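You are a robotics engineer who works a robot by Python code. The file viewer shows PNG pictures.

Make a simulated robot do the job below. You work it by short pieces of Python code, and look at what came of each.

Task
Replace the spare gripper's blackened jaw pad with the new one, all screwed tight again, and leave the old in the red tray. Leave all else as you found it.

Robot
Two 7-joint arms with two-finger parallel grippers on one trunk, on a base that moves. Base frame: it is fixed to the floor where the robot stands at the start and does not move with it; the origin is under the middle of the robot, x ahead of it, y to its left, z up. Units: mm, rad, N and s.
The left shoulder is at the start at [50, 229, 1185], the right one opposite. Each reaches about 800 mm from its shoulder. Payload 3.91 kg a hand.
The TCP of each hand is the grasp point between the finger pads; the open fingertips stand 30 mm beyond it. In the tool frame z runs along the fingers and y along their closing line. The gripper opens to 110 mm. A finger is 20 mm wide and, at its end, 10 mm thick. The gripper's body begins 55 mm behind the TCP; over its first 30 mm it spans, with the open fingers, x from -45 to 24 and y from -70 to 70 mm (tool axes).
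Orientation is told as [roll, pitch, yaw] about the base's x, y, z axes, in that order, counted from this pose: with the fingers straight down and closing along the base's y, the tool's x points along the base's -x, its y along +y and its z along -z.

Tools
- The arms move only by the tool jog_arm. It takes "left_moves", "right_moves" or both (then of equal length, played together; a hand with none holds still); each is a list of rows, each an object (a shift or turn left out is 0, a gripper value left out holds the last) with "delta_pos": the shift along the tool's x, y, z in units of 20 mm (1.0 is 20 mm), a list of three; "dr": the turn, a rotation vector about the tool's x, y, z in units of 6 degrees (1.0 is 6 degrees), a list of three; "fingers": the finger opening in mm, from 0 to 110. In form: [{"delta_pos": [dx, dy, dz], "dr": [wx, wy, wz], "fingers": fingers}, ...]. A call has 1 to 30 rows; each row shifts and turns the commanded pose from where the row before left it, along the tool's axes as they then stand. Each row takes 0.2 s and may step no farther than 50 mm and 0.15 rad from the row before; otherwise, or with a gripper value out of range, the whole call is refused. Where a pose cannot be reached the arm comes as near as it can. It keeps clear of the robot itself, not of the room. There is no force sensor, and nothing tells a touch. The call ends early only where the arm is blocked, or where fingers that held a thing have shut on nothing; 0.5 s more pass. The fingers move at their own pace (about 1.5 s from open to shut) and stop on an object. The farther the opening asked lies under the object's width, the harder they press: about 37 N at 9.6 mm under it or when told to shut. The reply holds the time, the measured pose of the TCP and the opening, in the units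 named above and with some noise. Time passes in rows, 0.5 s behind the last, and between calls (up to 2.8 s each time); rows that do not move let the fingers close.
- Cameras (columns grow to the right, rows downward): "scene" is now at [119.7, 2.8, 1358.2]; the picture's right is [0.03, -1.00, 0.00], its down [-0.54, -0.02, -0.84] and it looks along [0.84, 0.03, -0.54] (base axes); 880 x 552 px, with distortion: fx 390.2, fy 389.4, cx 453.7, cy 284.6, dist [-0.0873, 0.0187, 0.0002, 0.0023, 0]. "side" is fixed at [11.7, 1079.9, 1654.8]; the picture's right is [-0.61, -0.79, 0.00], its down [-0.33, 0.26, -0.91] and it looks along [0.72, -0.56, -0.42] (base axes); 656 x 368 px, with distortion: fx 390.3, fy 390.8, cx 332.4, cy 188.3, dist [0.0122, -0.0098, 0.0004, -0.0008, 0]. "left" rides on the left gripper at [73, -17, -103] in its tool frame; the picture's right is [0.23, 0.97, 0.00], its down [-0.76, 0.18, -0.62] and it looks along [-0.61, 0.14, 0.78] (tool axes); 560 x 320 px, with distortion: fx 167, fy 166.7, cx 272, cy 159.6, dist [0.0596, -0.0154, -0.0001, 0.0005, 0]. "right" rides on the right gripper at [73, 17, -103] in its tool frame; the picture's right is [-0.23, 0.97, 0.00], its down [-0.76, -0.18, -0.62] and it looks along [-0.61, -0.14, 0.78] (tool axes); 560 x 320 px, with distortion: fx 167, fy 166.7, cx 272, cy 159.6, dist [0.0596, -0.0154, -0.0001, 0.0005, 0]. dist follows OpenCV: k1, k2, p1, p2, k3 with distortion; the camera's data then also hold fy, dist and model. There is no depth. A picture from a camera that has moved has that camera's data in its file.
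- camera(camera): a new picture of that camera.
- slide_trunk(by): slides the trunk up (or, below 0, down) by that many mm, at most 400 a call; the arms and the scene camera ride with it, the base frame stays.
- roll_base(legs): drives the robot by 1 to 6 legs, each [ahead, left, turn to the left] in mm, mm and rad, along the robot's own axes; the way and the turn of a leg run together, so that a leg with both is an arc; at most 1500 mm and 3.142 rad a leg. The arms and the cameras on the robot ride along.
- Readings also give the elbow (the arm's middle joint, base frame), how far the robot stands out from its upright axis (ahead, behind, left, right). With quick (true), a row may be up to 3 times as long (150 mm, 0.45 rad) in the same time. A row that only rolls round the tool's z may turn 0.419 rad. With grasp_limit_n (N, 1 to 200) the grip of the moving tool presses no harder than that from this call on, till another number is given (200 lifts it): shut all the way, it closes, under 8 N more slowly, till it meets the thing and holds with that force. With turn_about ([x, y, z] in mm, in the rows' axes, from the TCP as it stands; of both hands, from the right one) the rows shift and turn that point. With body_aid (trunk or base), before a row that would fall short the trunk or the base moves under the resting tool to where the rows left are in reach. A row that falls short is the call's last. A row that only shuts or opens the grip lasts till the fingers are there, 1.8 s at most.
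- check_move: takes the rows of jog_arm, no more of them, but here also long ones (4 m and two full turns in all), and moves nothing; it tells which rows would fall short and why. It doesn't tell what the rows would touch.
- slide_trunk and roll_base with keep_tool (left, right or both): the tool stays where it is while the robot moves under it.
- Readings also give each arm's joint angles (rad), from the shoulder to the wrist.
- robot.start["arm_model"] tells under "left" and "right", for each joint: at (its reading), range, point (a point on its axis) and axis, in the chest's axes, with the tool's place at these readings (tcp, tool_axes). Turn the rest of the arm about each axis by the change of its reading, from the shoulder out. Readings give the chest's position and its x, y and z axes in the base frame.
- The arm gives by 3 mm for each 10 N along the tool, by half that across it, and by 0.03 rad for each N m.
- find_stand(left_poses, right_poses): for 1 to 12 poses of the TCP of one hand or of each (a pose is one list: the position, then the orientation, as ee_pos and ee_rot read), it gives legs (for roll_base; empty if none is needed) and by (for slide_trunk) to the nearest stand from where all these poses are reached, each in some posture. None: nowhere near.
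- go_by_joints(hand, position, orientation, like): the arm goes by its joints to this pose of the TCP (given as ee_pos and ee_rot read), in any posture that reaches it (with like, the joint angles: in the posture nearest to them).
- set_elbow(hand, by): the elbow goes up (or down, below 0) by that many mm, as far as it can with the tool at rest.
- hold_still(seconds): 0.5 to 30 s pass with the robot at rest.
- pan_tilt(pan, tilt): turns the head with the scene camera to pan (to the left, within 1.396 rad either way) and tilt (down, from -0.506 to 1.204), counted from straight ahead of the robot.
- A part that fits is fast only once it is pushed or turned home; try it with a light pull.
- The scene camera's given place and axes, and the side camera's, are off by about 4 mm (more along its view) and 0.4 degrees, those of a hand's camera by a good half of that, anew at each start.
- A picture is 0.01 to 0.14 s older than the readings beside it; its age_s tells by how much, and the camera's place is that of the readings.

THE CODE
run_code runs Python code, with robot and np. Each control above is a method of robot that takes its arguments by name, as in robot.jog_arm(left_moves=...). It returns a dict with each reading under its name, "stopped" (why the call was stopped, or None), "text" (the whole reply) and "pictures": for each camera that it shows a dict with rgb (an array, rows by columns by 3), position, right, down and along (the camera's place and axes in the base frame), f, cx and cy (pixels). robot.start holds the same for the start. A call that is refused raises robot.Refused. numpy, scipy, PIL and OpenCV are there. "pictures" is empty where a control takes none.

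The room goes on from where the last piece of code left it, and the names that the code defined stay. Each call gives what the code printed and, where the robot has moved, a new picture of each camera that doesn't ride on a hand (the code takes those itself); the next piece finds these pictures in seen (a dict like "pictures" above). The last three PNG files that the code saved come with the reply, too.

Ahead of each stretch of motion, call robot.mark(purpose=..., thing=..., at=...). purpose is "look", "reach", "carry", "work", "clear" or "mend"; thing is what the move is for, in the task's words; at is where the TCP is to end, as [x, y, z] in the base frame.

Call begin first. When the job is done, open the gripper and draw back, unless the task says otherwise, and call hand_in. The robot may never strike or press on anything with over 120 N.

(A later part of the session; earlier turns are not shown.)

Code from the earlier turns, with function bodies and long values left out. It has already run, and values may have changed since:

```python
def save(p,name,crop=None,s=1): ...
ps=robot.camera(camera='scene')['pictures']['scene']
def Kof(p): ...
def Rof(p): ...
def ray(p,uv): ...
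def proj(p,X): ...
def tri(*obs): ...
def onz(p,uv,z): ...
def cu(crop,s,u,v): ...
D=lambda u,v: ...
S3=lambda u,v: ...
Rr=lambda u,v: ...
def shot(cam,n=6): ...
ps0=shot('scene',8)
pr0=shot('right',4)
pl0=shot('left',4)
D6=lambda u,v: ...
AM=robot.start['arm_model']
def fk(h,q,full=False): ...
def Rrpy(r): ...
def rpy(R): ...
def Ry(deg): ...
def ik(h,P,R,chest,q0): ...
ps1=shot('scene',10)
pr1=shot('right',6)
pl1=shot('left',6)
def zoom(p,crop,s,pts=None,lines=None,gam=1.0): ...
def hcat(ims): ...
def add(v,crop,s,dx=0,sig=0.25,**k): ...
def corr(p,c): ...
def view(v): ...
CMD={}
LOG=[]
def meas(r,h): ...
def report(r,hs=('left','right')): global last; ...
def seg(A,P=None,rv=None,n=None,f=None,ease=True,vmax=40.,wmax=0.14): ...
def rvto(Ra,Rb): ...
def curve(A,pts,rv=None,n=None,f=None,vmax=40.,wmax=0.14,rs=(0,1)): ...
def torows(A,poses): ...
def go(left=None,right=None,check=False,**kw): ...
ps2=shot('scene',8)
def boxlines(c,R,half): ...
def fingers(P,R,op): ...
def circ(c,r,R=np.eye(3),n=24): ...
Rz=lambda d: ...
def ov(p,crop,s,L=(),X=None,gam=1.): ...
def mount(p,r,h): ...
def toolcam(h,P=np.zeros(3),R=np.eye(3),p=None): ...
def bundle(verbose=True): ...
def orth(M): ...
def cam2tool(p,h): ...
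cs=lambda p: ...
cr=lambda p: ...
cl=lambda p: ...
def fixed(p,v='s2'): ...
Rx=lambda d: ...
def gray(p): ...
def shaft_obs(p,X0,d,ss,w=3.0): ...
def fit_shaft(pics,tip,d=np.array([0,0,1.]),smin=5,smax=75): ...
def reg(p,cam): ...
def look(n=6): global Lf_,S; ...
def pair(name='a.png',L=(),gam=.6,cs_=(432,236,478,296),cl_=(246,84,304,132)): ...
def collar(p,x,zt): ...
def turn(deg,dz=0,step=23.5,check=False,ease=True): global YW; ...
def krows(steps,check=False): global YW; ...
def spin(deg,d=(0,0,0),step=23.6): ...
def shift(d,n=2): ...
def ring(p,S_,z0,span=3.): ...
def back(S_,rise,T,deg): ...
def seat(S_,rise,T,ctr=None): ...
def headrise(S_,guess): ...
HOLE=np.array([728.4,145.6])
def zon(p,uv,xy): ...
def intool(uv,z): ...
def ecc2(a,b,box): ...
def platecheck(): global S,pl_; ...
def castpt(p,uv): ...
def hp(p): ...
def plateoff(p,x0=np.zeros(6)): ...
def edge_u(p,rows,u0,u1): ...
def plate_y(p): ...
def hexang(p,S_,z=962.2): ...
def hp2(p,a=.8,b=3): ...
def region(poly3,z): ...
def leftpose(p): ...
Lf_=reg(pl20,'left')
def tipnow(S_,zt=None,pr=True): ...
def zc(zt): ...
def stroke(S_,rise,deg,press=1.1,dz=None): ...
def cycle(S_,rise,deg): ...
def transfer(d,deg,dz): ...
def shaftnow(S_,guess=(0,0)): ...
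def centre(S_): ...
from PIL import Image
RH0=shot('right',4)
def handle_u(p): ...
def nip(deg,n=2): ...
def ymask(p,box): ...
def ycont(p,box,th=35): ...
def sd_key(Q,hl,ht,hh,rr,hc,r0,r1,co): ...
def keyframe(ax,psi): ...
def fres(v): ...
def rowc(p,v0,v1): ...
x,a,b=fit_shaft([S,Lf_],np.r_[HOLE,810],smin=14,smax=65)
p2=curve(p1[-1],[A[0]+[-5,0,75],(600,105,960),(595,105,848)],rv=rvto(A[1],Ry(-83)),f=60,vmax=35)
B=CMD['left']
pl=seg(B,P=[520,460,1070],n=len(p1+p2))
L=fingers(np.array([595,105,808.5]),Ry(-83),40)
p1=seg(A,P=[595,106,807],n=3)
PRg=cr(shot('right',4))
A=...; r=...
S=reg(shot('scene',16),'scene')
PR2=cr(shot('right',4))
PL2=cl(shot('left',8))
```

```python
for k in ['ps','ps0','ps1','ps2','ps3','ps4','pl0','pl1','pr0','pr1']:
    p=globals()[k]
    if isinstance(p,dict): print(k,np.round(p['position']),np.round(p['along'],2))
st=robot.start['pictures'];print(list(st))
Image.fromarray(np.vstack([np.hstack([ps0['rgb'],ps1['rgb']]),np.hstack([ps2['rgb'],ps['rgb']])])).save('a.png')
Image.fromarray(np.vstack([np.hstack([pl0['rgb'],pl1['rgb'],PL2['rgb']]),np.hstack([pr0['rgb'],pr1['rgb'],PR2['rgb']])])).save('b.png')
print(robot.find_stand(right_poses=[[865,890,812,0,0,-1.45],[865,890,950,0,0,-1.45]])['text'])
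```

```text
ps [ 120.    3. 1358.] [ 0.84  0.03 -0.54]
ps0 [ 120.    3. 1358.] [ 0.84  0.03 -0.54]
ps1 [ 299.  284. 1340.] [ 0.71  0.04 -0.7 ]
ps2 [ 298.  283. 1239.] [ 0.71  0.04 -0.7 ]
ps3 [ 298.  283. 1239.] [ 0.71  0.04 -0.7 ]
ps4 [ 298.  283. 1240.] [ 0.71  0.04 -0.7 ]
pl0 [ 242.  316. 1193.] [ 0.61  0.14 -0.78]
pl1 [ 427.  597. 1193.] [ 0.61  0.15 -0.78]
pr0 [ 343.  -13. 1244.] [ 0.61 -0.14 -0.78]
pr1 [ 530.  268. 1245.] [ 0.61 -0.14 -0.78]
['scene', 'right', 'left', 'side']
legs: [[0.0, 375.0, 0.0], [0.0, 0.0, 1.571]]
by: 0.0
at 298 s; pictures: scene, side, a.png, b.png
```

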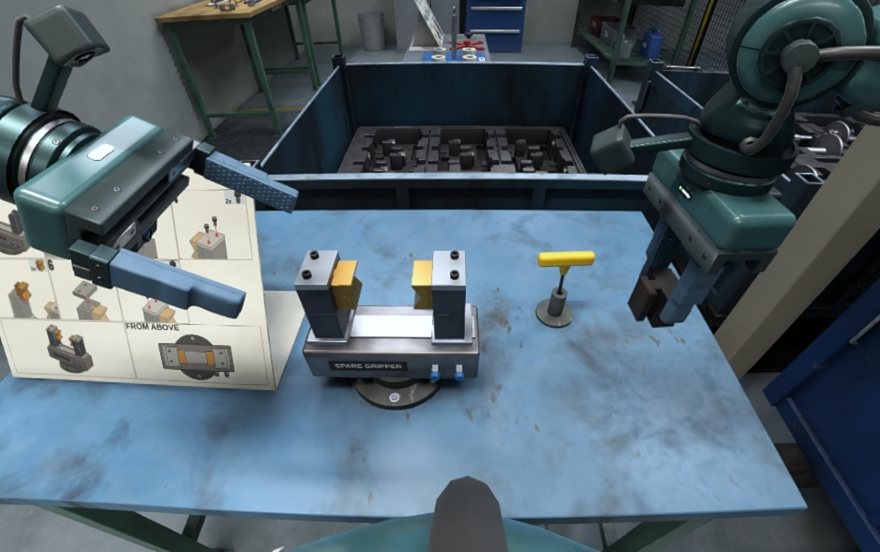

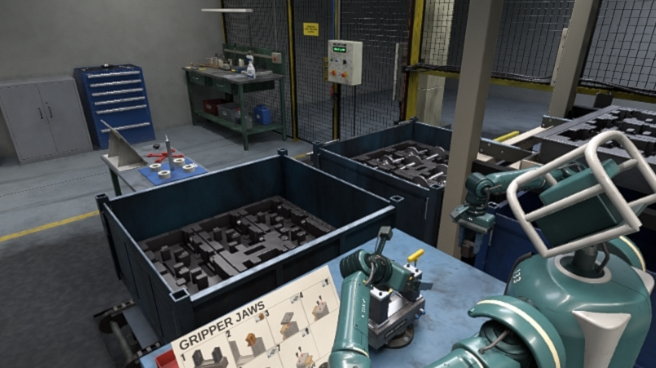

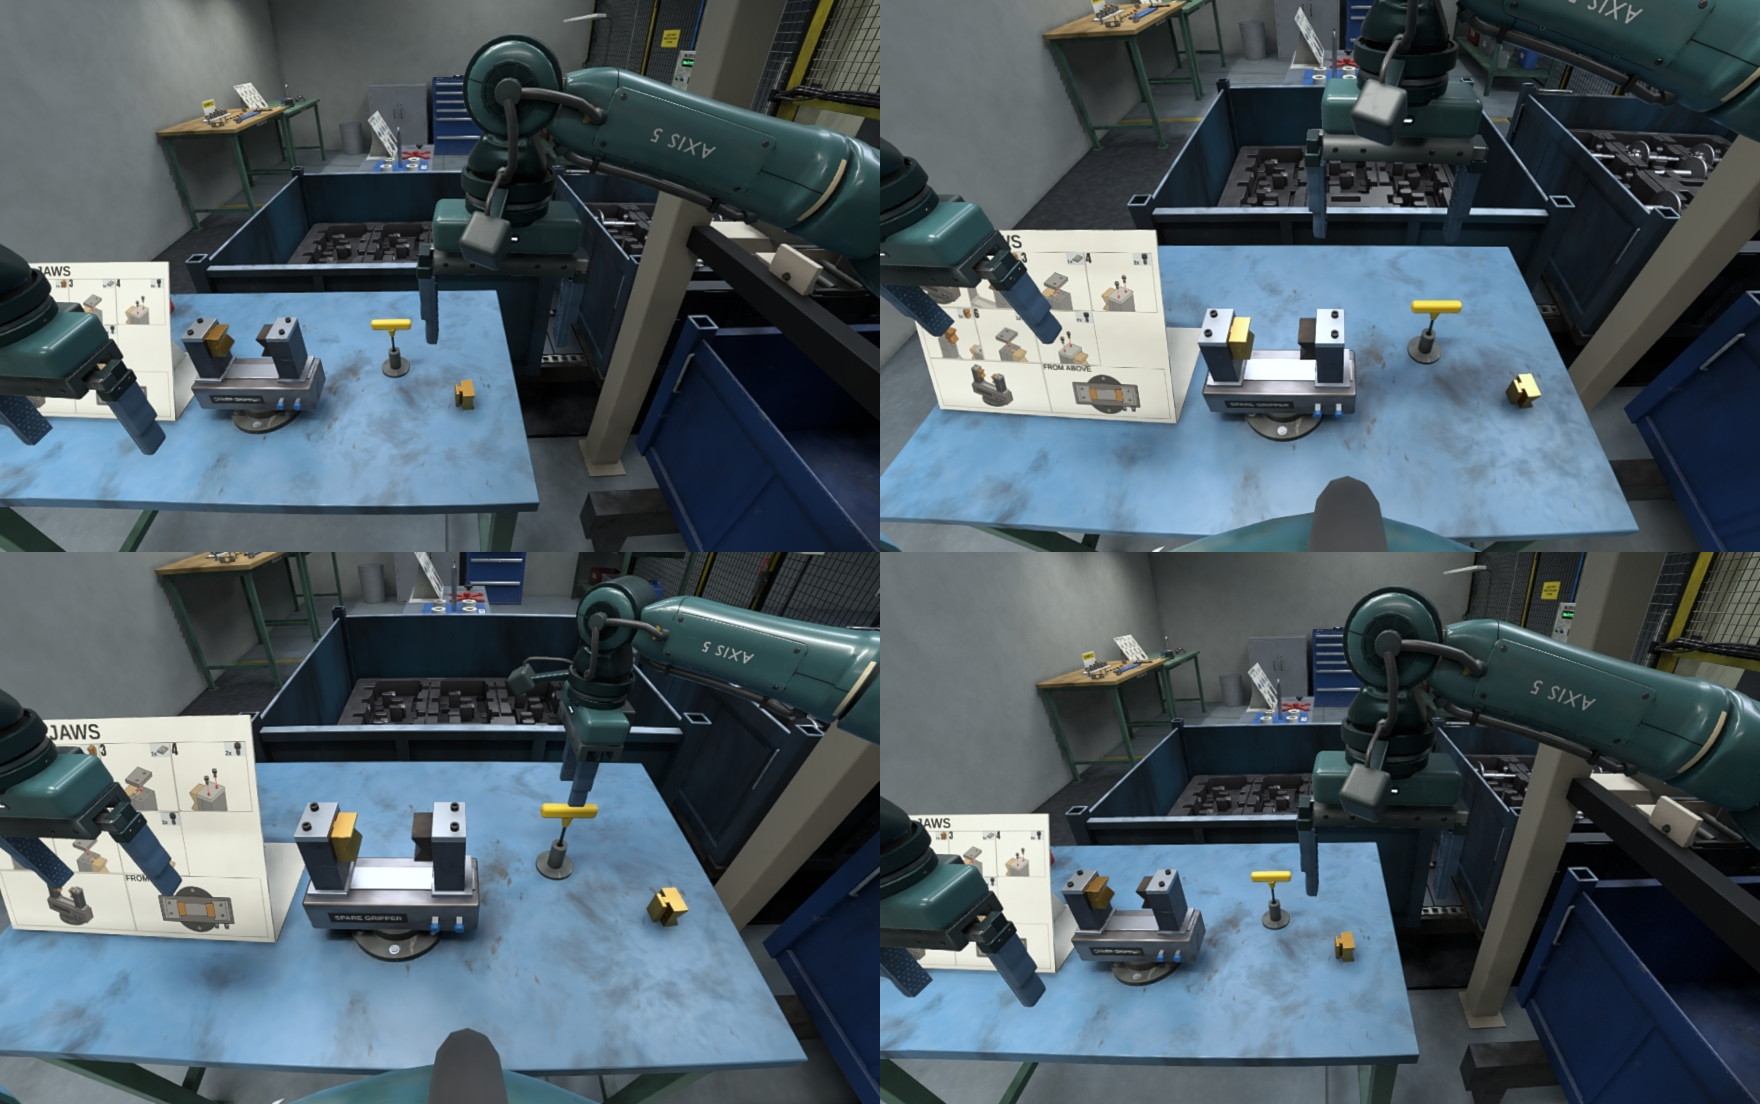

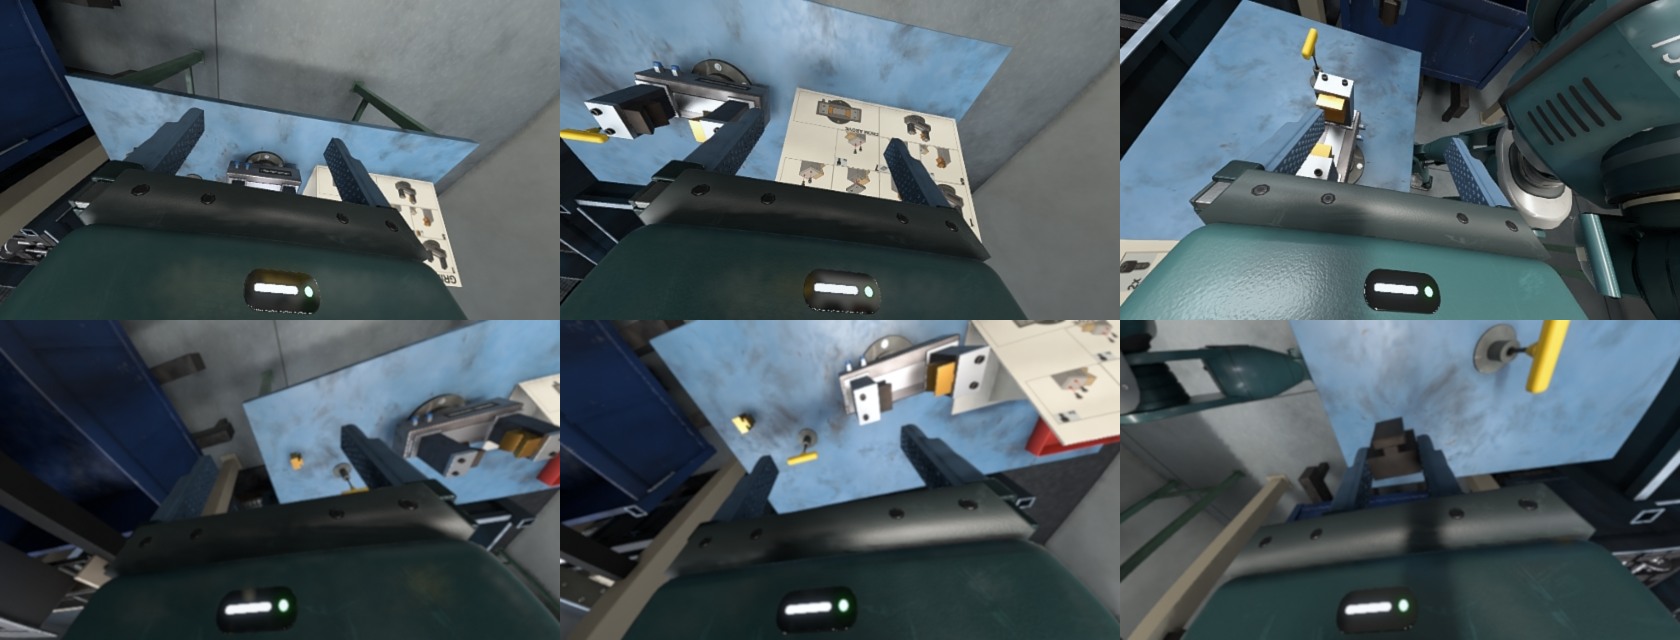

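```python
def dens(a,b,n=30): return np.linspace(a,b,n)
def vis(p,l):
    l=np.array(l,float);Xc=(l-p['position'])@Rof(p).T;k=(Xc[:,2]>0)&(np.abs(Xc[:,0]/Xc[:,2])<1.7)&(np.abs(Xc[:,1]/Xc[:,2])<1.05);return l[k]
route=[dens([-270,0,0],[-270,1700,0]),dens([330,0,0],[330,1100,0]),dens([330,1100,0],[860,1100,0]),dens([-270,1700,0],[860,1700,0]),dens([860,1100,0],[860,1700,0]),dens([12,1080,0],[12,1080,1654])]
ims=[]
for p in (pl0,pl1,PR2,RH0):
    Ls=[v for v in (vis(p,l) for l in route) if len(v)>1]
    ims.append(np.array(ov(p,(0,0,560,320),3,Ls,gam=.7).resize((952,544))))
Image.fromarray(np.vstack([np.hstack(ims[:2]),np.hstack(ims[2:])])).save('a.png')
print(np.round(AM['right']['range'],2))
P_,R_,pts=fk('right',[1.721,0.749,-2.047,1.97,-1.616,1.189,-0.482],True);print(P_.round(0));print(pts.round(0))
```

```text
[[-1.15  2.97]
 [-0.4   2.57]
 [-2.57  2.57]
 [ 0.03  2.51]
 [-2.86  2.86]
 [-2.01  2.01]
 [-3.    3.  ]]
[ 406. -176. -277.]
[[  50. -165.    0.]
 [  50. -229.    0.]
 [ 117. -292.   10.]
 [ 288. -427.   27.]
 [ 338. -352.  -10.]
 [ 406. -175.  -87.]
 [ 406. -176. -142.]]
at 298 s; pictures: a.png
```

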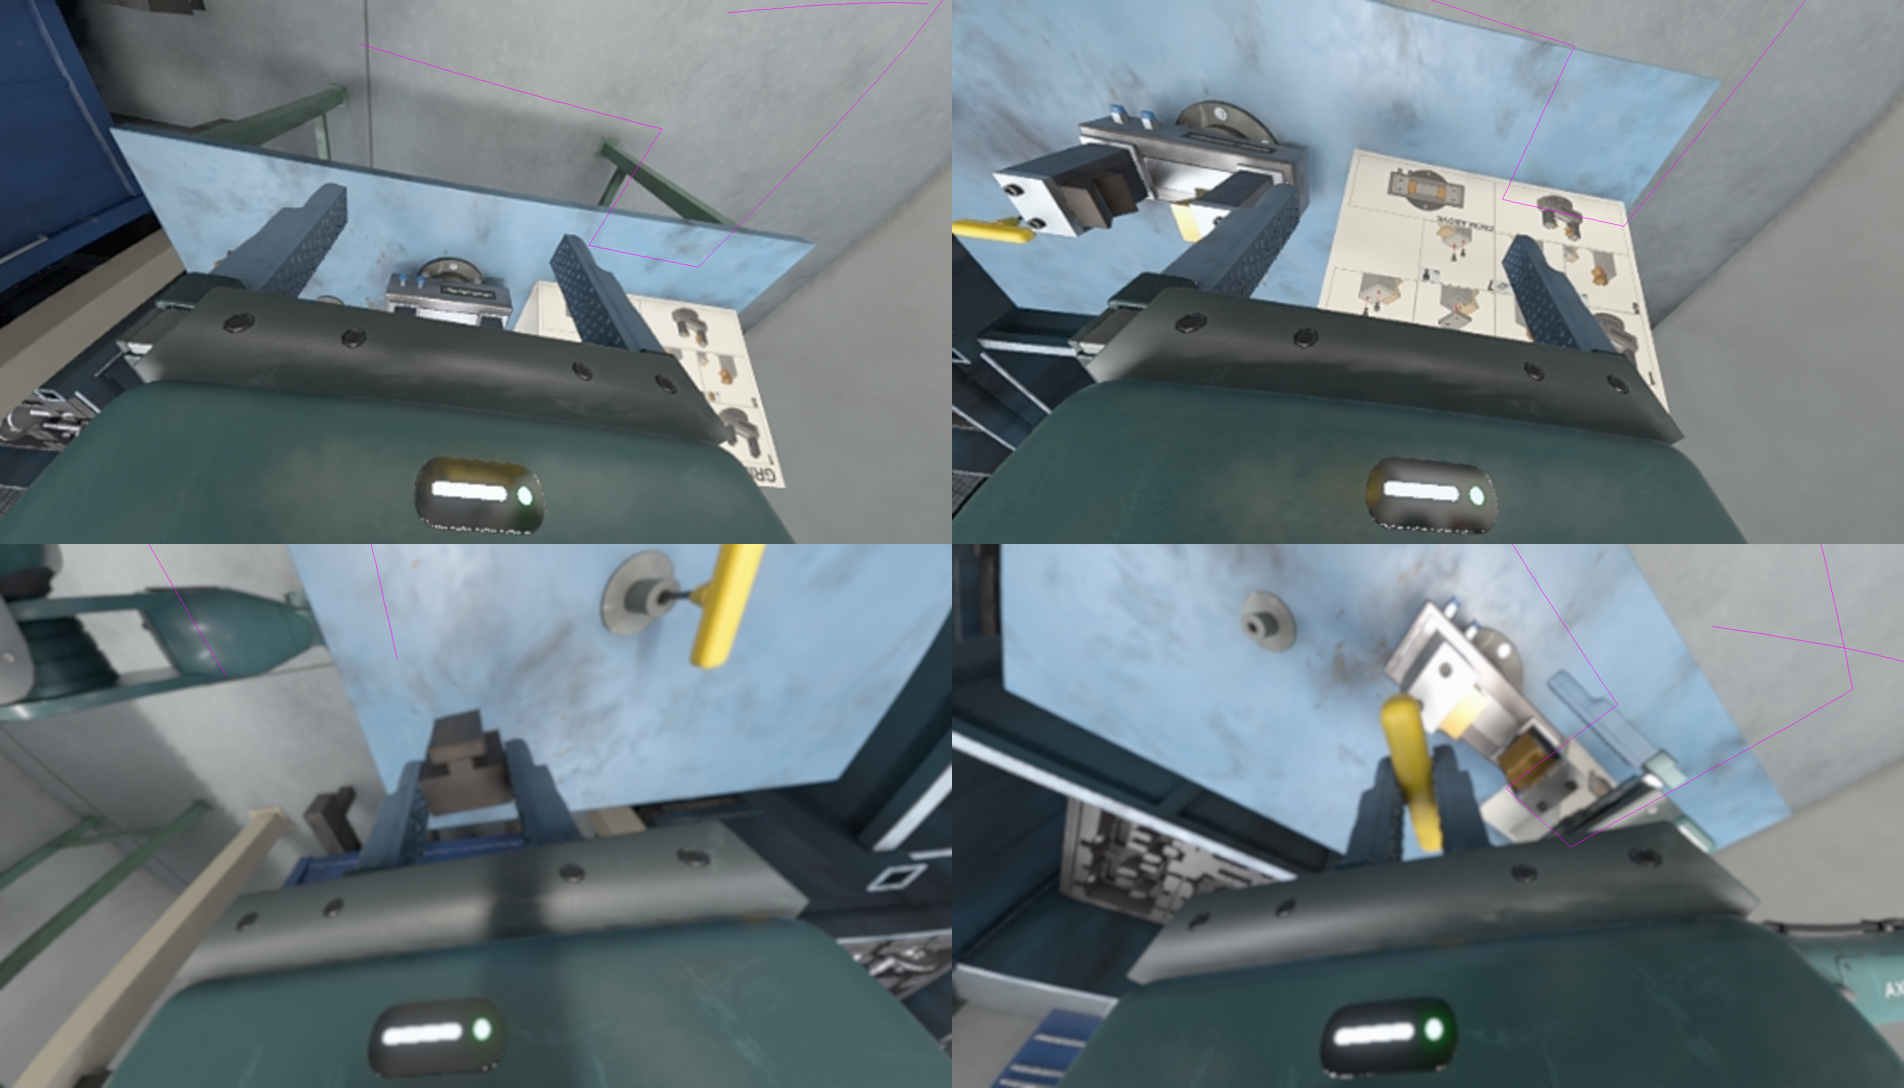

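```python
for z in (0,100,200): print(z,onz(PR2,(192,57),z)-[183,281,0],onz(Lf_,(352,156),z)-[183,281,0])
u_=np.linspace(0,1,15)
card=np.array([(1-b)*((1-a)*np.array([565,556,760])+a*np.array([540,980,760]))+b*((1-a)*np.array([713,565,1025])+a*np.array([690,988,1025])) for a in np.linspace(0,1,40) for b in u_])
def segd(P,a,b):
    t=np.clip((P-a)@(b-a)/((b-a)@(b-a)),0,1);return np.linalg.norm(P-a-t[:,None]*(b-a),axis=1).min()
def armclear(bx,by,hd,cz,sw,W=np.array([880,900,1002.])):
    Sh=np.array([bx,by,cz])+Rz(hd)@[50,-229,0];d=W-Sh;D=np.linalg.norm(d);n=d/D
    if D>590: return None
    a=(311**2-300**2+D*D)/(2*D);rad=np.sqrt(311**2-a*a);rt=np.cross(n,[0,0,1]);rt/=np.linalg.norm(rt);up=np.cross(rt,n)
    E=Sh+n*a+rad*(np.cos(np.radians(sw))*rt+np.sin(np.radians(sw))*up)
    return round(min(segd(card,Sh,E),segd(card,E,W))-52),round(D),E.round()
for st_ in [(600,1400,0),(750,1400,0),(850,1400,0),(950,1400,0),(750,1500,0),(850,1500,0),(850,1550,0),(900,1480,-20)]:
    for cz in (1085,1185,1280):
        print(st_,cz,[armclear(*st_,cz,sw) for sw in (5,20,50)])
```

```text
0 [ -67.605 -213.435    0.   ] [-333.566 -507.21     0.   ]
100 [ -25.99  -203.753  100.   ] [-263.592 -448.594  100.   ]
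200 [  15.626 -194.071  200.   ] [-193.619 -389.979  200.   ]
(600, 1400, 0) 1085 [(-37, 365, array([ 588.,  867., 1062.])), (2, 365, array([ 608.,  865., 1123.])), (69, 365, array([ 678.,  894., 1224.]))]
(600, 1400, 0) 1185 [(-8, 400, array([ 600.,  874., 1108.])), (26, 400, array([ 628.,  862., 1160.])), (86, 400, array([ 709.,  872., 1247.]))]
(600, 1400, 0) 1280 [(20, 451, array([ 620.,  890., 1151.])), (47, 451, array([ 649.,  873., 1192.])), (96, 451, array([ 731.,  871., 1261.]))]
(750, 1400, 0) 1085 [(-36, 294, array([ 589.,  943., 1063.])), (6, 294, array([ 609.,  929., 1128.])), (79, 294, array([ 695.,  921., 1237.]))]
(750, 1400, 0) 1185 [(-8, 337, array([ 602.,  944., 1107.])), (27, 337, array([ 626.,  914., 1161.])), (90, 337, array([ 715.,  879., 1252.]))]
(750, 1400, 0) 1280 [(21, 396, array([ 624.,  951., 1149.])), (48, 396, array([ 648.,  914., 1192.])), (97, 396, array([ 734.,  868., 1262.]))]
(850, 1400, 0) 1085 [(-30, 284, array([ 620., 1037., 1063.])), (14, 284, array([ 634., 1016., 1128.])), (87, 284, array([ 711.,  977., 1238.]))]
(850, 1400, 0) 1185 [(1, 328, array([ 632., 1033., 1106.])), (34, 328, array([ 644.,  996., 1161.])), (91, 328, array([ 716.,  929., 1252.]))]
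(850, 1400, 0) 1280 [(32, 389, array([ 654., 1032., 1149.])), (55, 389, array([ 665.,  988., 1191.])), (97, 389, array([ 729.,  912., 1261.]))]
(950, 1400, 0) 1085 [(40, 308, array([ 693., 1127., 1063.])), (51, 308, array([ 699., 1104., 1127.])), (104, 308, array([ 759., 1045., 1235.]))]
(950, 1400, 0) 1185 [(51, 348, array([ 704., 1119., 1107.])), (61, 348, array([ 703., 1082., 1161.])), (103, 348, array([ 748., 1001., 1252.]))]
(950, 1400, 0) 1280 [(70, 406, array([ 724., 1110., 1150.])), (79, 406, array([ 720., 1068., 1192.])), (106, 406, array([ 755.,  980., 1263.]))]
(750, 1500, 0) 1085 [(-33, 388, array([ 613., 1023., 1062.])), (8, 388, array([ 629., 1014., 1120.])), (78, 388, array([ 702., 1008., 1218.]))]
(750, 1500, 0) 1185 [(0, 421, array([ 628., 1024., 1107.])), (33, 421, array([ 645., 1003., 1158.])), (90, 421, array([ 718.,  977., 1243.]))]
(750, 1500, 0) 1280 [(33, 470, array([ 654., 1029., 1150.])), (57, 470, array([ 671., 1003., 1191.])), (100, 470, array([ 737.,  967., 1257.]))]
(850, 1500, 0) 1085 [(2, 381, array([ 652., 1085., 1062.])), (25, 381, array([ 664., 1071., 1121.])), (92, 381, array([ 734., 1045., 1220.]))]
(850, 1500, 0) 1185 [(23, 414, array([ 666., 1082., 1107.])), (47, 414, array([ 677., 1056., 1159.])), (99, 414, array([ 741., 1010., 1244.]))]
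(850, 1500, 0) 1280 [(51, 464, array([ 691., 1080., 1151.])), (70, 464, array([ 701., 1049., 1191.])), (107, 464, array([ 757.,  996., 1259.]))]
(850, 1550, 0) 1085 [(23, 430, array([ 673., 1109., 1061.])), (38, 430, array([ 685., 1098., 1115.])), (95, 430, array([ 749., 1077., 1205.]))]
(850, 1550, 0) 1185 [(40, 459, array([ 689., 1106., 1107.])), (57, 459, array([ 699., 1085., 1154.])), (103, 459, array([ 758., 1049., 1232.]))]
(850, 1550, 0) 1280 [(67, 505, array([ 718., 1105., 1150.])), (80, 505, array([ 727., 1080., 1186.])), (112, 505, array([ 776., 1038., 1247.]))]
(900, 1480, -20) 1085 [(-22, 358, array([ 628., 1052., 1062.])), (14, 358, array([ 643., 1037., 1124.])), (86, 358, array([ 717., 1016., 1226.]))]
(900, 1480, -20) 1185 [(6, 393, array([ 642., 1049., 1108.])), (39, 393, array([ 656., 1022., 1160.])), (94, 393, array([ 727.,  978., 1248.]))]
(900, 1480, -20) 1280 [(38, 445, array([ 667., 1050., 1151.])), (61, 445, array([ 680., 1017., 1192.])), (102, 445, array([ 743.,  964., 1261.]))]
at 298 s; pictures: none, as the robot has not moved
```

```python
PD=shot('side',16)
print(tri((PD,np.array([178.5,295])),(cs(ps1),np.array([261,202.]))))
for uv in[(97,318),(100,332),(130,366),(130,303)]:
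    print(uv,[onz(PD,uv,z).round() for z in (0,150,300)])
Ls=[dens([635,1155,0],[1225,1155,0]),dens([1225,1155,0],[1225,1745,0]),dens([1225,1155,0],[2500,1155,0]),dens([1000,1155,300],[2500,1155,300])]
Ls=[v for v in (vis(PD,l) for l in Ls) if len(v)>1]
ov(PD,(0,180,330,368),5,Ls,gam=.55).save('a.png')
for st_ in [(930,1450,0),(900,1500,0),(950,1480,0)]:
    for cz in (1185,1235,1280): print(st_,cz,[armclear(*st_,cz,sw) for sw in (5,20)])
```

```text
(array([1148.818,  850.011,  781.434]), [array([0.22, 0.91]), array([ 0.08, -1.17])])
(97, 318) [array([2265., 1086.,    0.]), array([2060., 1086.,  150.]), array([1856., 1085.,  300.])]
(100, 332) [array([2131., 1093.,    0.]), array([1939., 1092.,  150.]), array([1747., 1091.,  300.])]
(130, 366) [array([1779., 1015.,    0.]), array([1619., 1021.,  150.]), array([1459., 1027.,  300.])]
(130, 303) [array([2285.,  903.,    0.]), array([2079.,  919.,  150.]), array([1873.,  935.,  300.])]
(930, 1450, 0) 1185 [(47, 383, array([ 698., 1114., 1108.])), (61, 383, array([ 703., 1083., 1161.]))]
(930, 1450, 0) 1235 [(58, 409, array([ 709., 1111., 1130.])), (70, 409, array([ 711., 1075., 1178.]))]
(930, 1450, 0) 1280 [(69, 436, array([ 721., 1107., 1150.])), (80, 436, array([ 723., 1070., 1192.]))]
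(900, 1500, 0) 1185 [(44, 420, array([ 695., 1111., 1107.])), (60, 420, array([ 703., 1085., 1158.]))]
(900, 1500, 0) 1235 [(56, 444, array([ 706., 1109., 1130.])), (70, 444, array([ 713., 1079., 1176.]))]
(900, 1500, 0) 1280 [(68, 469, array([ 720., 1106., 1150.])), (81, 469, array([ 726., 1075., 1191.]))]
(950, 1480, 0) 1185 [(64, 414, array([ 723., 1133., 1107.])), (74, 414, array([ 727., 1105., 1159.]))]
(950, 1480, 0) 1235 [(73, 438, array([ 734., 1129., 1130.])), (82, 438, array([ 736., 1097., 1176.]))]
(950, 1480, 0) 1280 [(84, 464, array([ 747., 1124., 1151.])), (91, 464, array([ 748., 1092., 1191.]))]
at 298 s; pictures: a.png
```

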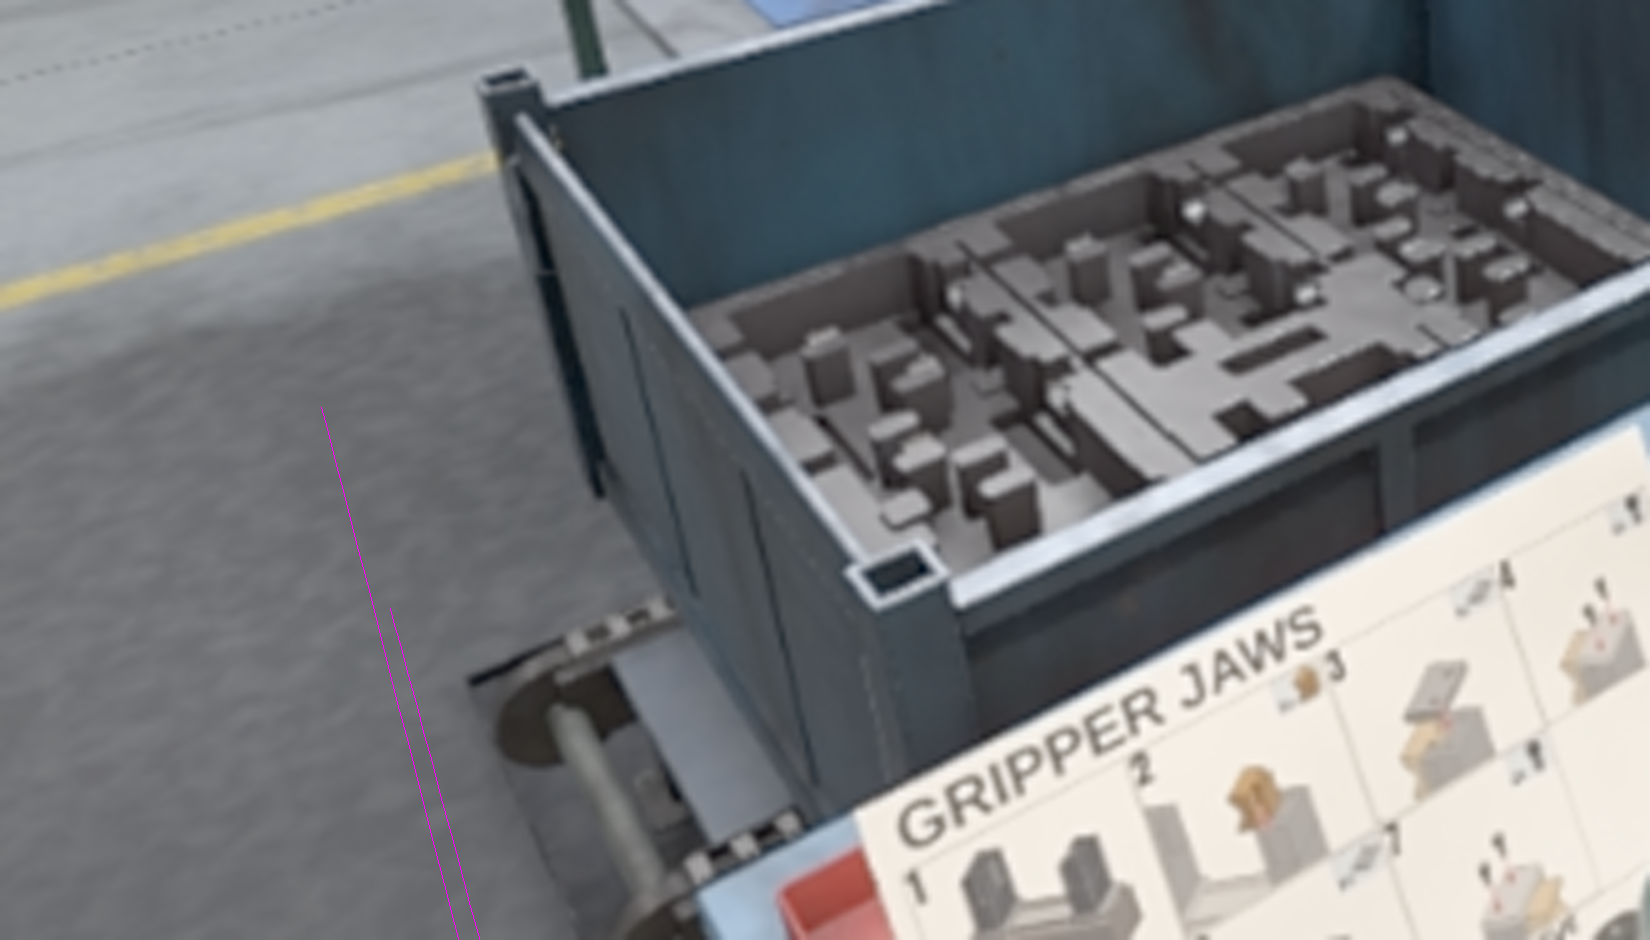

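```python
robot.mark(purpose='carry',thing='old blackened pad (to the red tray)',at=[880,900,812])
r=robot.slide_trunk(by=150);print(r['stopped'],r['chest position'],r['right_ee_pos'],r['right_opening'])
h0=0.008
def loc(d): return (Rz(-np.degrees(h0))@np.r_[d,0])[:2]
th=-0.56;V=np.array([[np.sin(th),-(1-np.cos(th))],[1-np.cos(th),np.sin(th)]])/th
l1=loc([30-183,570-281]);l2=loc([10,810]);l3=np.linalg.solve(V,loc([1000,100]))
legs=[[float(l1[0]),float(l1[1]),0.],[float(l2[0]),float(l2[1]),0.],[float(l3[0]),float(l3[1]),th]];print(legs)
r=robot.roll_base(legs=legs);print(r['text'])
if not r['stopped']:
    robot.mark(purpose='look',thing='red tray',at=[float(v) for v in r['right_ee_pos']])
    r=robot.pan_tilt(pan=-1.35,tilt=0.85)
last=r
for h in('left','right'): CMD[h]=meas(r,h)
```

```text
None [187.1, 279.9, 1233.7] [568.2, 100.5, 1148.0] 39.7
[[-150.68312868736638, 290.21473899336434, 0.0], [16.479610881927847, 809.8940809915704, 0.0], [948.7177363794247, 369.79507729642927, -0.56]]
time_s: 316.0
left_ee_pos: [1411.7, 1488.5, 1217.8]
left_ee_rot: [0.0, 1.048, 1.101]
left_opening: 109.7
left_joint angles: [1.665, 1.449, -1.372, 2.217, -0.644, 1.026, -0.86]
left_elbow: [1393.9, 1911.9, 1244.9]
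right_ee_pos: [1273.4, 1156.4, 1148.8]
right_ee_rot: [-0.004, 0.003, -1.978]
right_opening: 39.7
right_joint angles: [2.1, 0.848, -1.831, 2.054, -1.197, 1.541, -0.531]
right_elbow: [1020.9, 992.8, 1340.4]
trunk travel left (down, up): [-454.0, 49.0]
robot x, y, heading: [1037.2, 1505.0, -0.518]
stands out: [438.0, 295.0, 598.0, 513.0]
chest position: [1034.5, 1501.5, 1235.1]
chest axes: [[0.8666, -0.4989, 0.0004], [0.4989, 0.8666, 0.0001], [-0.0004, 0.0001, 1.0]]
head pan, tilt: [0.051, 0.778]
at 318 s; pictures: scene, side
```

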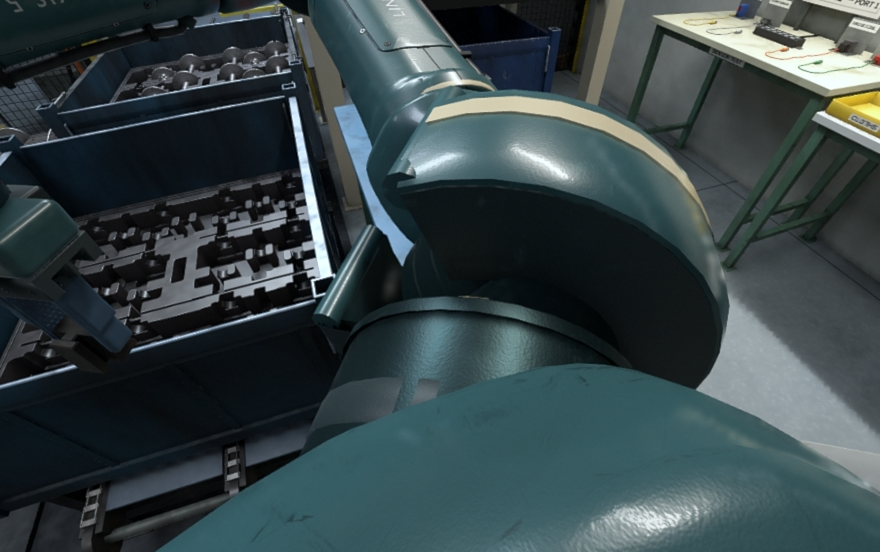

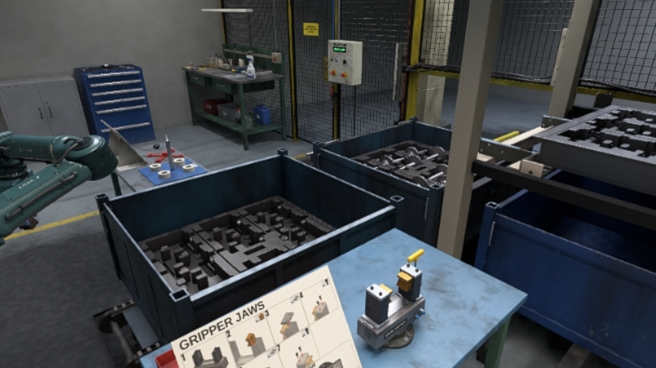

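```python
PL3=cl(shot('left',8));PR3=cr(shot('right',8))
Image.fromarray(np.vstack([np.array(ov(PL3,(0,0,560,320),3,gam=.7)),np.array(ov(PR3,(0,0,560,320),3,gam=.7))])).resize((1400,1600)).save('a.png')
A=CMD['right']
for yw in (-113,-150,-176.5,-200):
    p1=seg(A,P=[900,930,1060],rv=rvto(A[1],Ry(yw)));p2=seg(p1[-1],P=[880,900,812])
    go(right=p1+p2,check=True)
```

```text
21 every row is in reach
21 every row is in reach
21 every row is in reach
21 every row is in reach
at 318 s; pictures: scene, side, a.png
```

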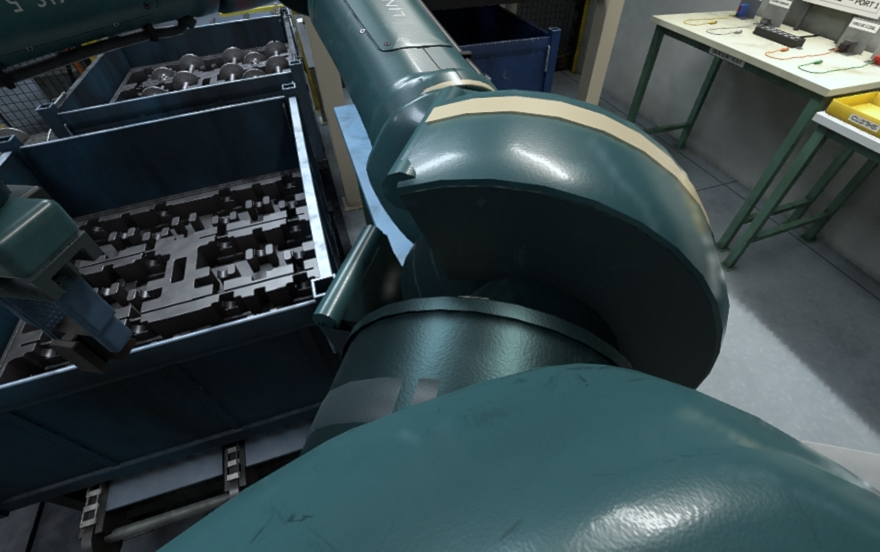

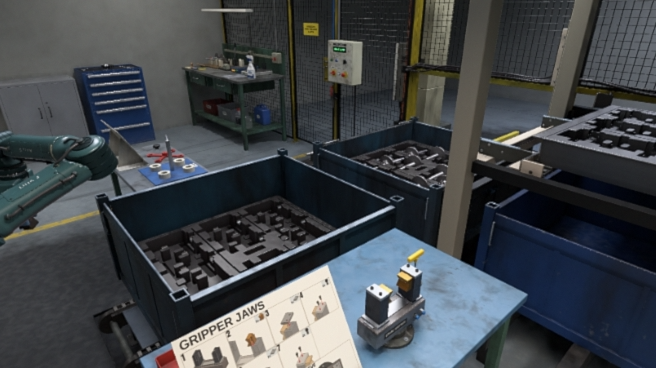

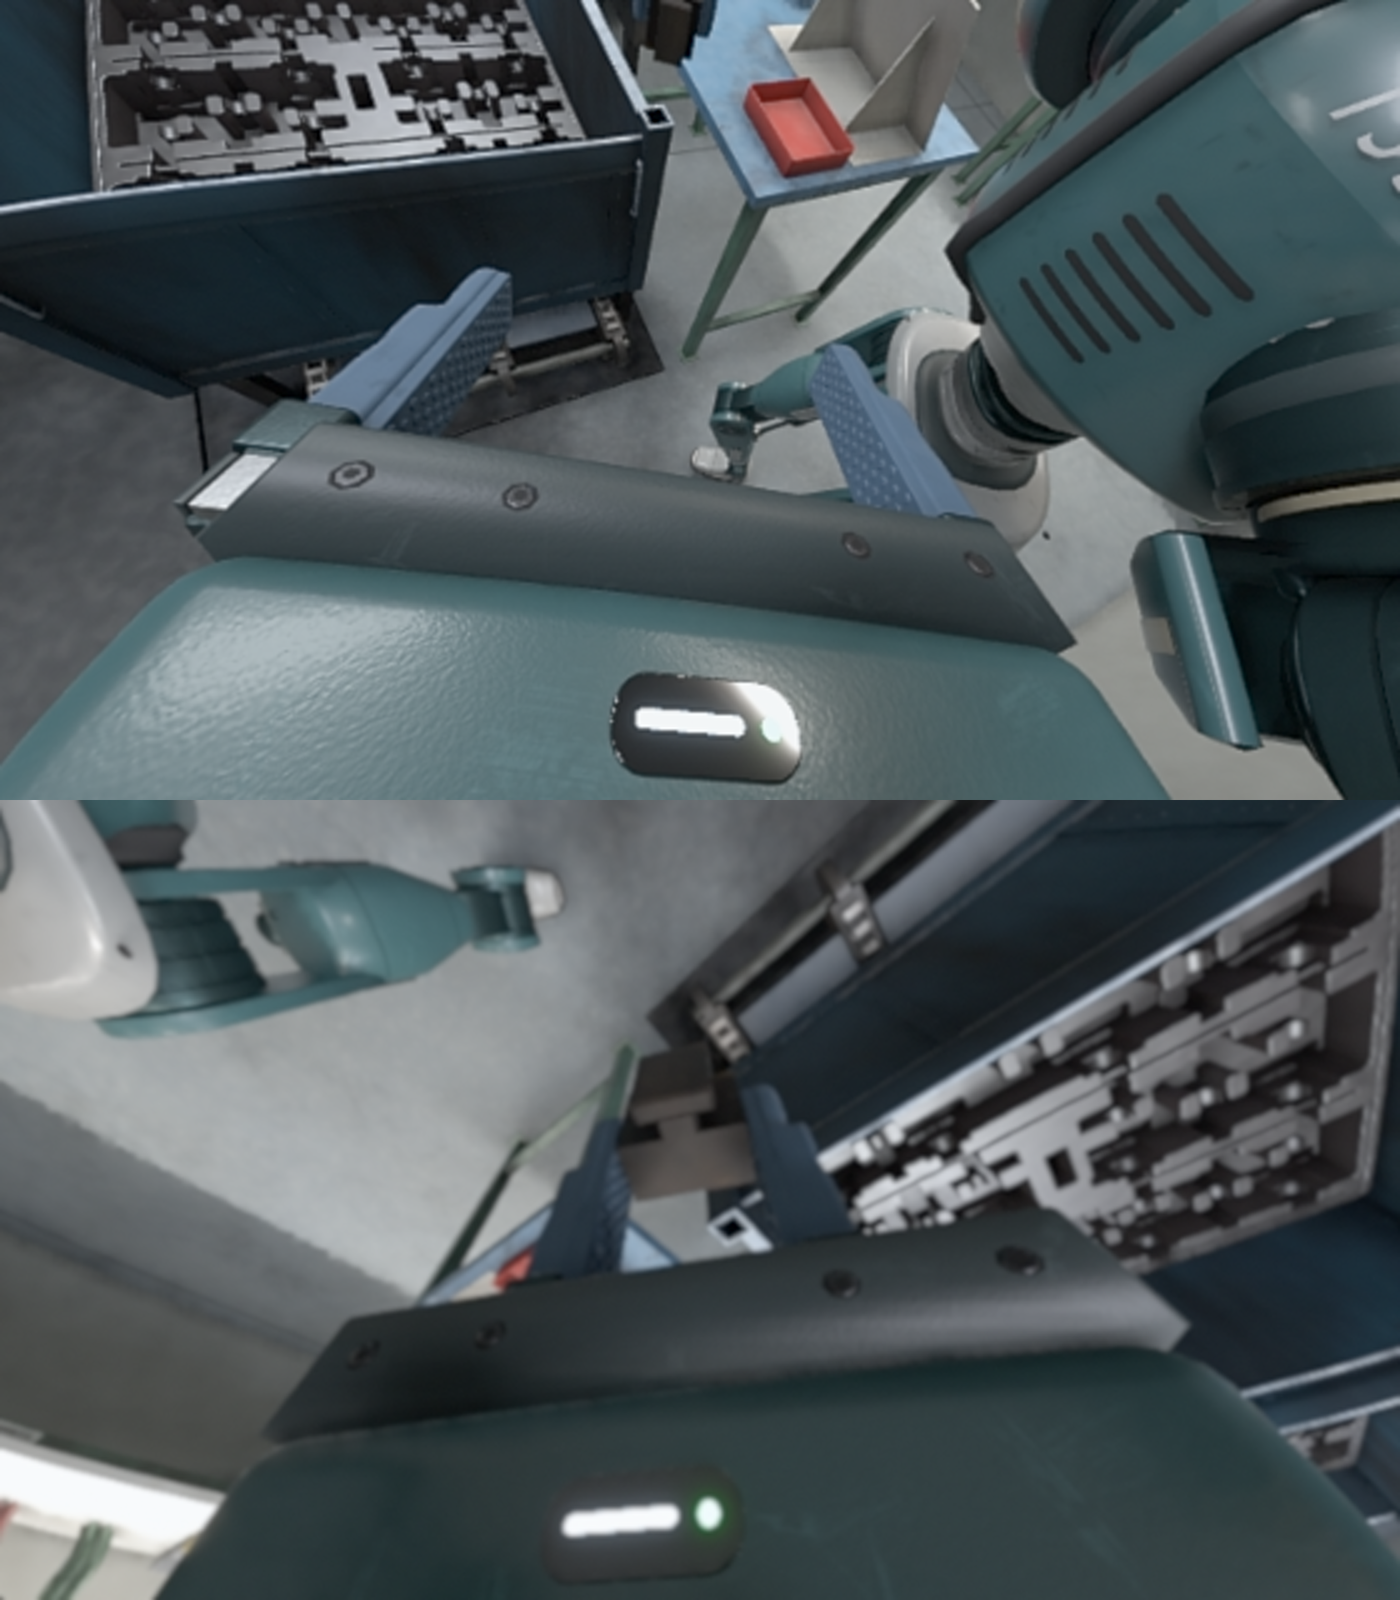

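```python
ov(PL3,(265,0,405,90),13,gam=.7).save('a.png')
c=np.array([(750,86),(810,78),(855,149),(790,163)])/2.5-0.3
print('corner with side',tri((PL3,c[0]),(PD,np.array([156.3+3,358.3]))))
for z in(790,800,810):
    Q=np.array([onz(PL3,u,z) for u in c]);print(z,Q.round().tolist(),Q.mean(0).round())
print('table corner',onz(PL3,np.array([754,198])/2.5-.3,760),'card top corner',proj(PL3,[690,988,1025]))
```

```text
corner with side (array([948.491, 926.713, 824.704]), [array([ 7.14, 16.73]), array([ 12.77, -25.89])])
790 [[906.0, 775.0, 790.0], [757.0, 764.0, 790.0], [747.0, 961.0, 790.0], [906.0, 975.0, 790.0]] [829. 869. 790.]
800 [[916.0, 789.0, 800.0], [770.0, 778.0, 800.0], [760.0, 972.0, 800.0], [916.0, 985.0, 800.0]] [841. 881. 800.]
810 [[926.0, 803.0, 810.0], [783.0, 792.0, 810.0], [773.0, 982.0, 810.0], [926.0, 996.0, 810.0]] [852. 893. 810.]
table corner [ 988.447 1015.192  760.   ] card top corner [[395.231   4.859]]
at 318 s; pictures: a.png
```

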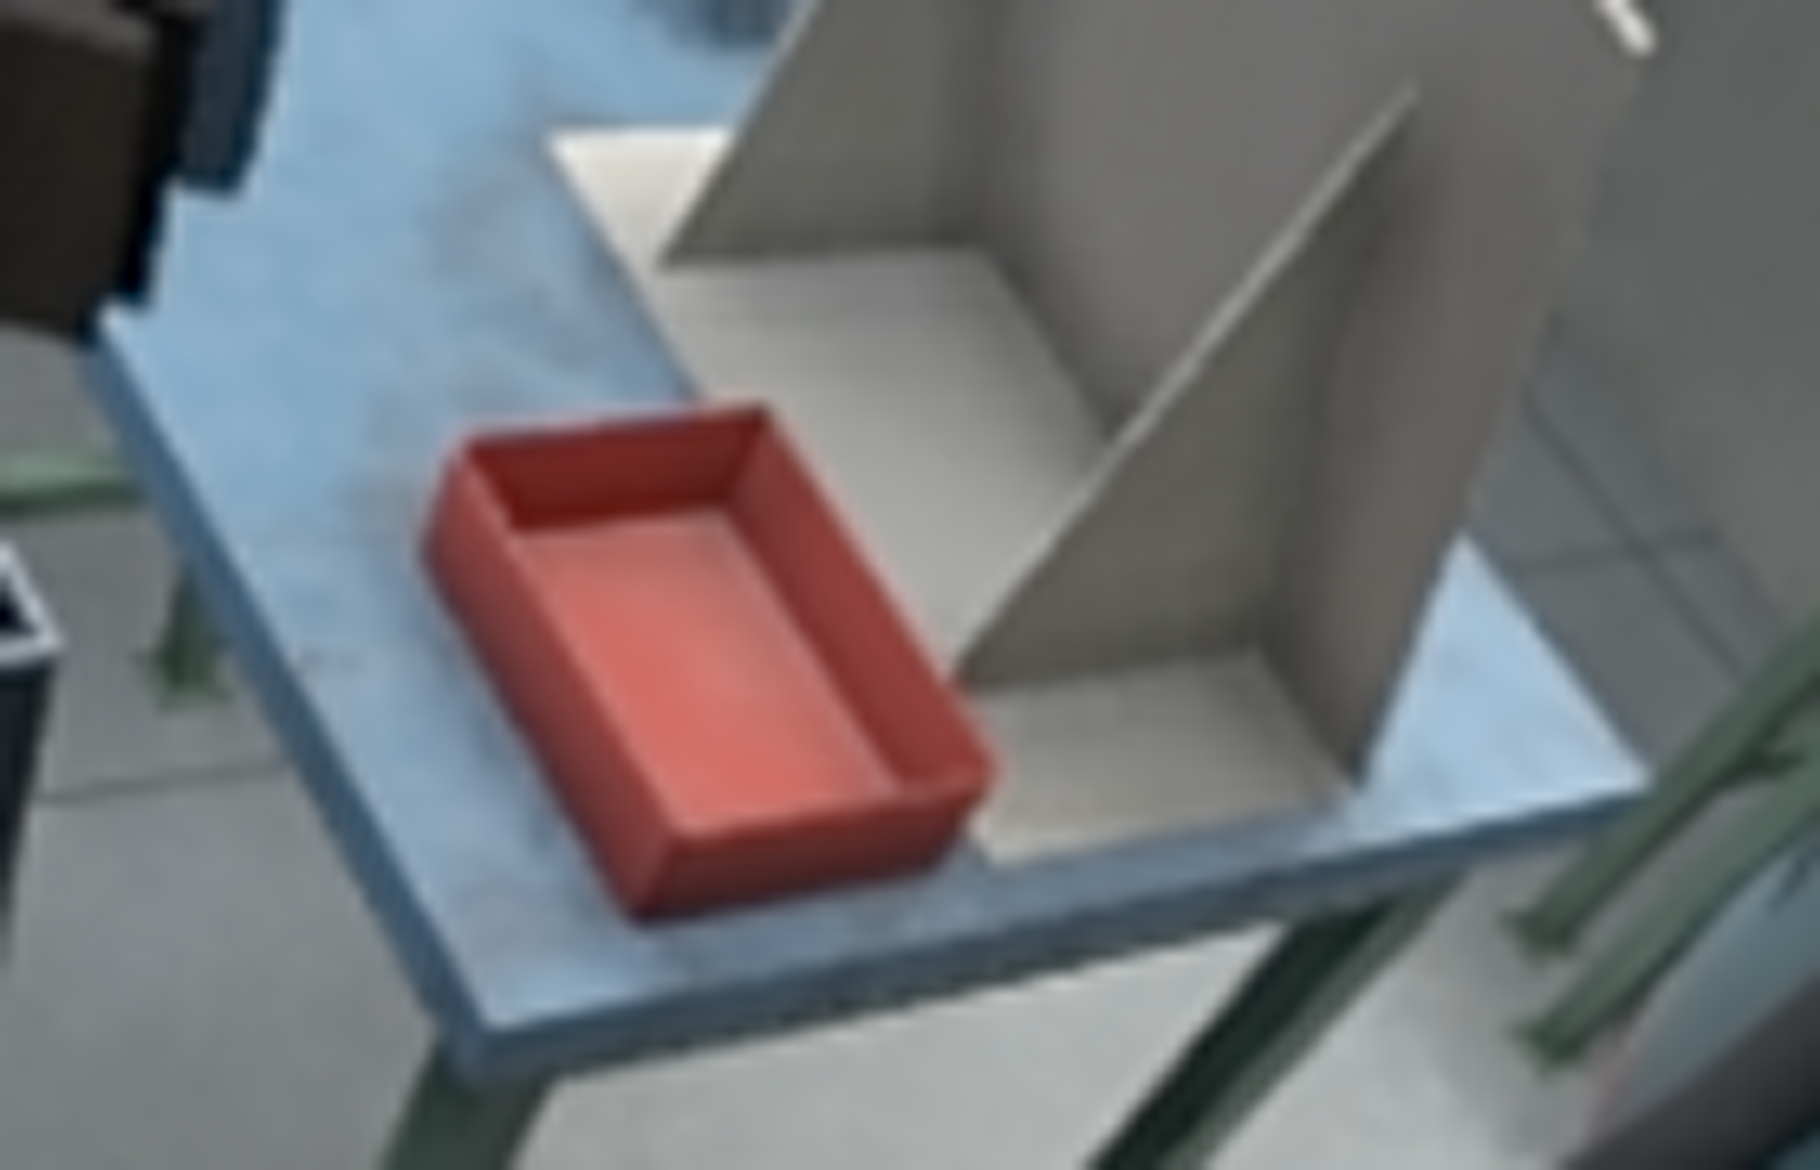

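```python
uv=lambda x,y:np.array([265+x/13-.5,y/13-.5])
bot=np.array([onz(PL3,uv(*q),760) for q in[(423,548),(635,920),(940,870)]]);print(bot.round(),(bot[0]+bot[2])/2)
for z in(810,820): print(z,np.array([onz(PL3,uv(*q),z) for q in[(462,440),(672,840),(1000,778),(768,403)]]).round().tolist())
print([armclear(1034.5,1501.5,-29.9,1235,sw,np.array([868,897,1002.])) for sw in(0,10,20)])
A=CMD['right']
p1=curve(A,[(1150,960,1150),(868,897,1130),(868,897,910)],rv=rvto(A[1],Ry(-113)),vmax=42)
go(right=p1+seg(p1[-1],P=[868,897,811]),check=True)
robot.mark(purpose='carry',thing='old blackened pad (into the red tray)',at=[868,897,811])
r=go(right=p1)
def armnow(r):
    P_,R_,pts=fk('right',r['right_joint angles'],True);M=np.array(r['chest axes']);W=np.array(r['chest position'])+pts@M
    print('tcp check',(np.array(r['chest position'])+P_@M).round(),'elbow',W[3].round(),'wrist',W[5].round(),'clear',round(min(segd(card,W[1],W[3]),segd(card,W[3],W[5]))-52))
armnow(r)
PL4=cl(shot('left',6));PR4=cr(shot('right',6))
Lp=[circ([868,897,763],25)]
Image.fromarray(np.vstack([np.array(ov(PL4,(200,0,480,110),6,Lp,gam=.7)),np.array(ov(PR4,(0,0,560,260),3,Lp,gam=.7))])).save('a.png')
```

```text
[[914. 784. 760.]
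 [904. 975. 760.]
 [761. 971. 760.]] [837.513 877.833 760.   ]
810 [[923.0, 798.0, 810.0], [921.0, 992.0, 810.0], [775.0, 982.0, 810.0], [782.0, 789.0, 810.0]]
820 [[933.0, 812.0, 820.0], [931.0, 1002.0, 820.0], [788.0, 993.0, 820.0], [795.0, 803.0, 820.0]]
[(58, 457, array([ 718., 1131., 1115.])), (61, 457, array([ 716., 1113., 1145.])), (70, 457, array([ 721., 1093., 1174.]))]
20 every row is in reach
t=321.6 right cmd [868. 897. 910.] yaw -113.0 err [ 1.7 -1.6 -2. ] [ 3.  3. -6.] open 39.7 q [ 1.806  2.173 -2.091  1.768 -1.77   1.286 -2.028] chest z 1233.7
tcp check [868. 895. 907.] elbow [ 697. 1125. 1186.] wrist [ 868.  894. 1097.] clear 99
at 322 s; pictures: scene, side, a.png
```

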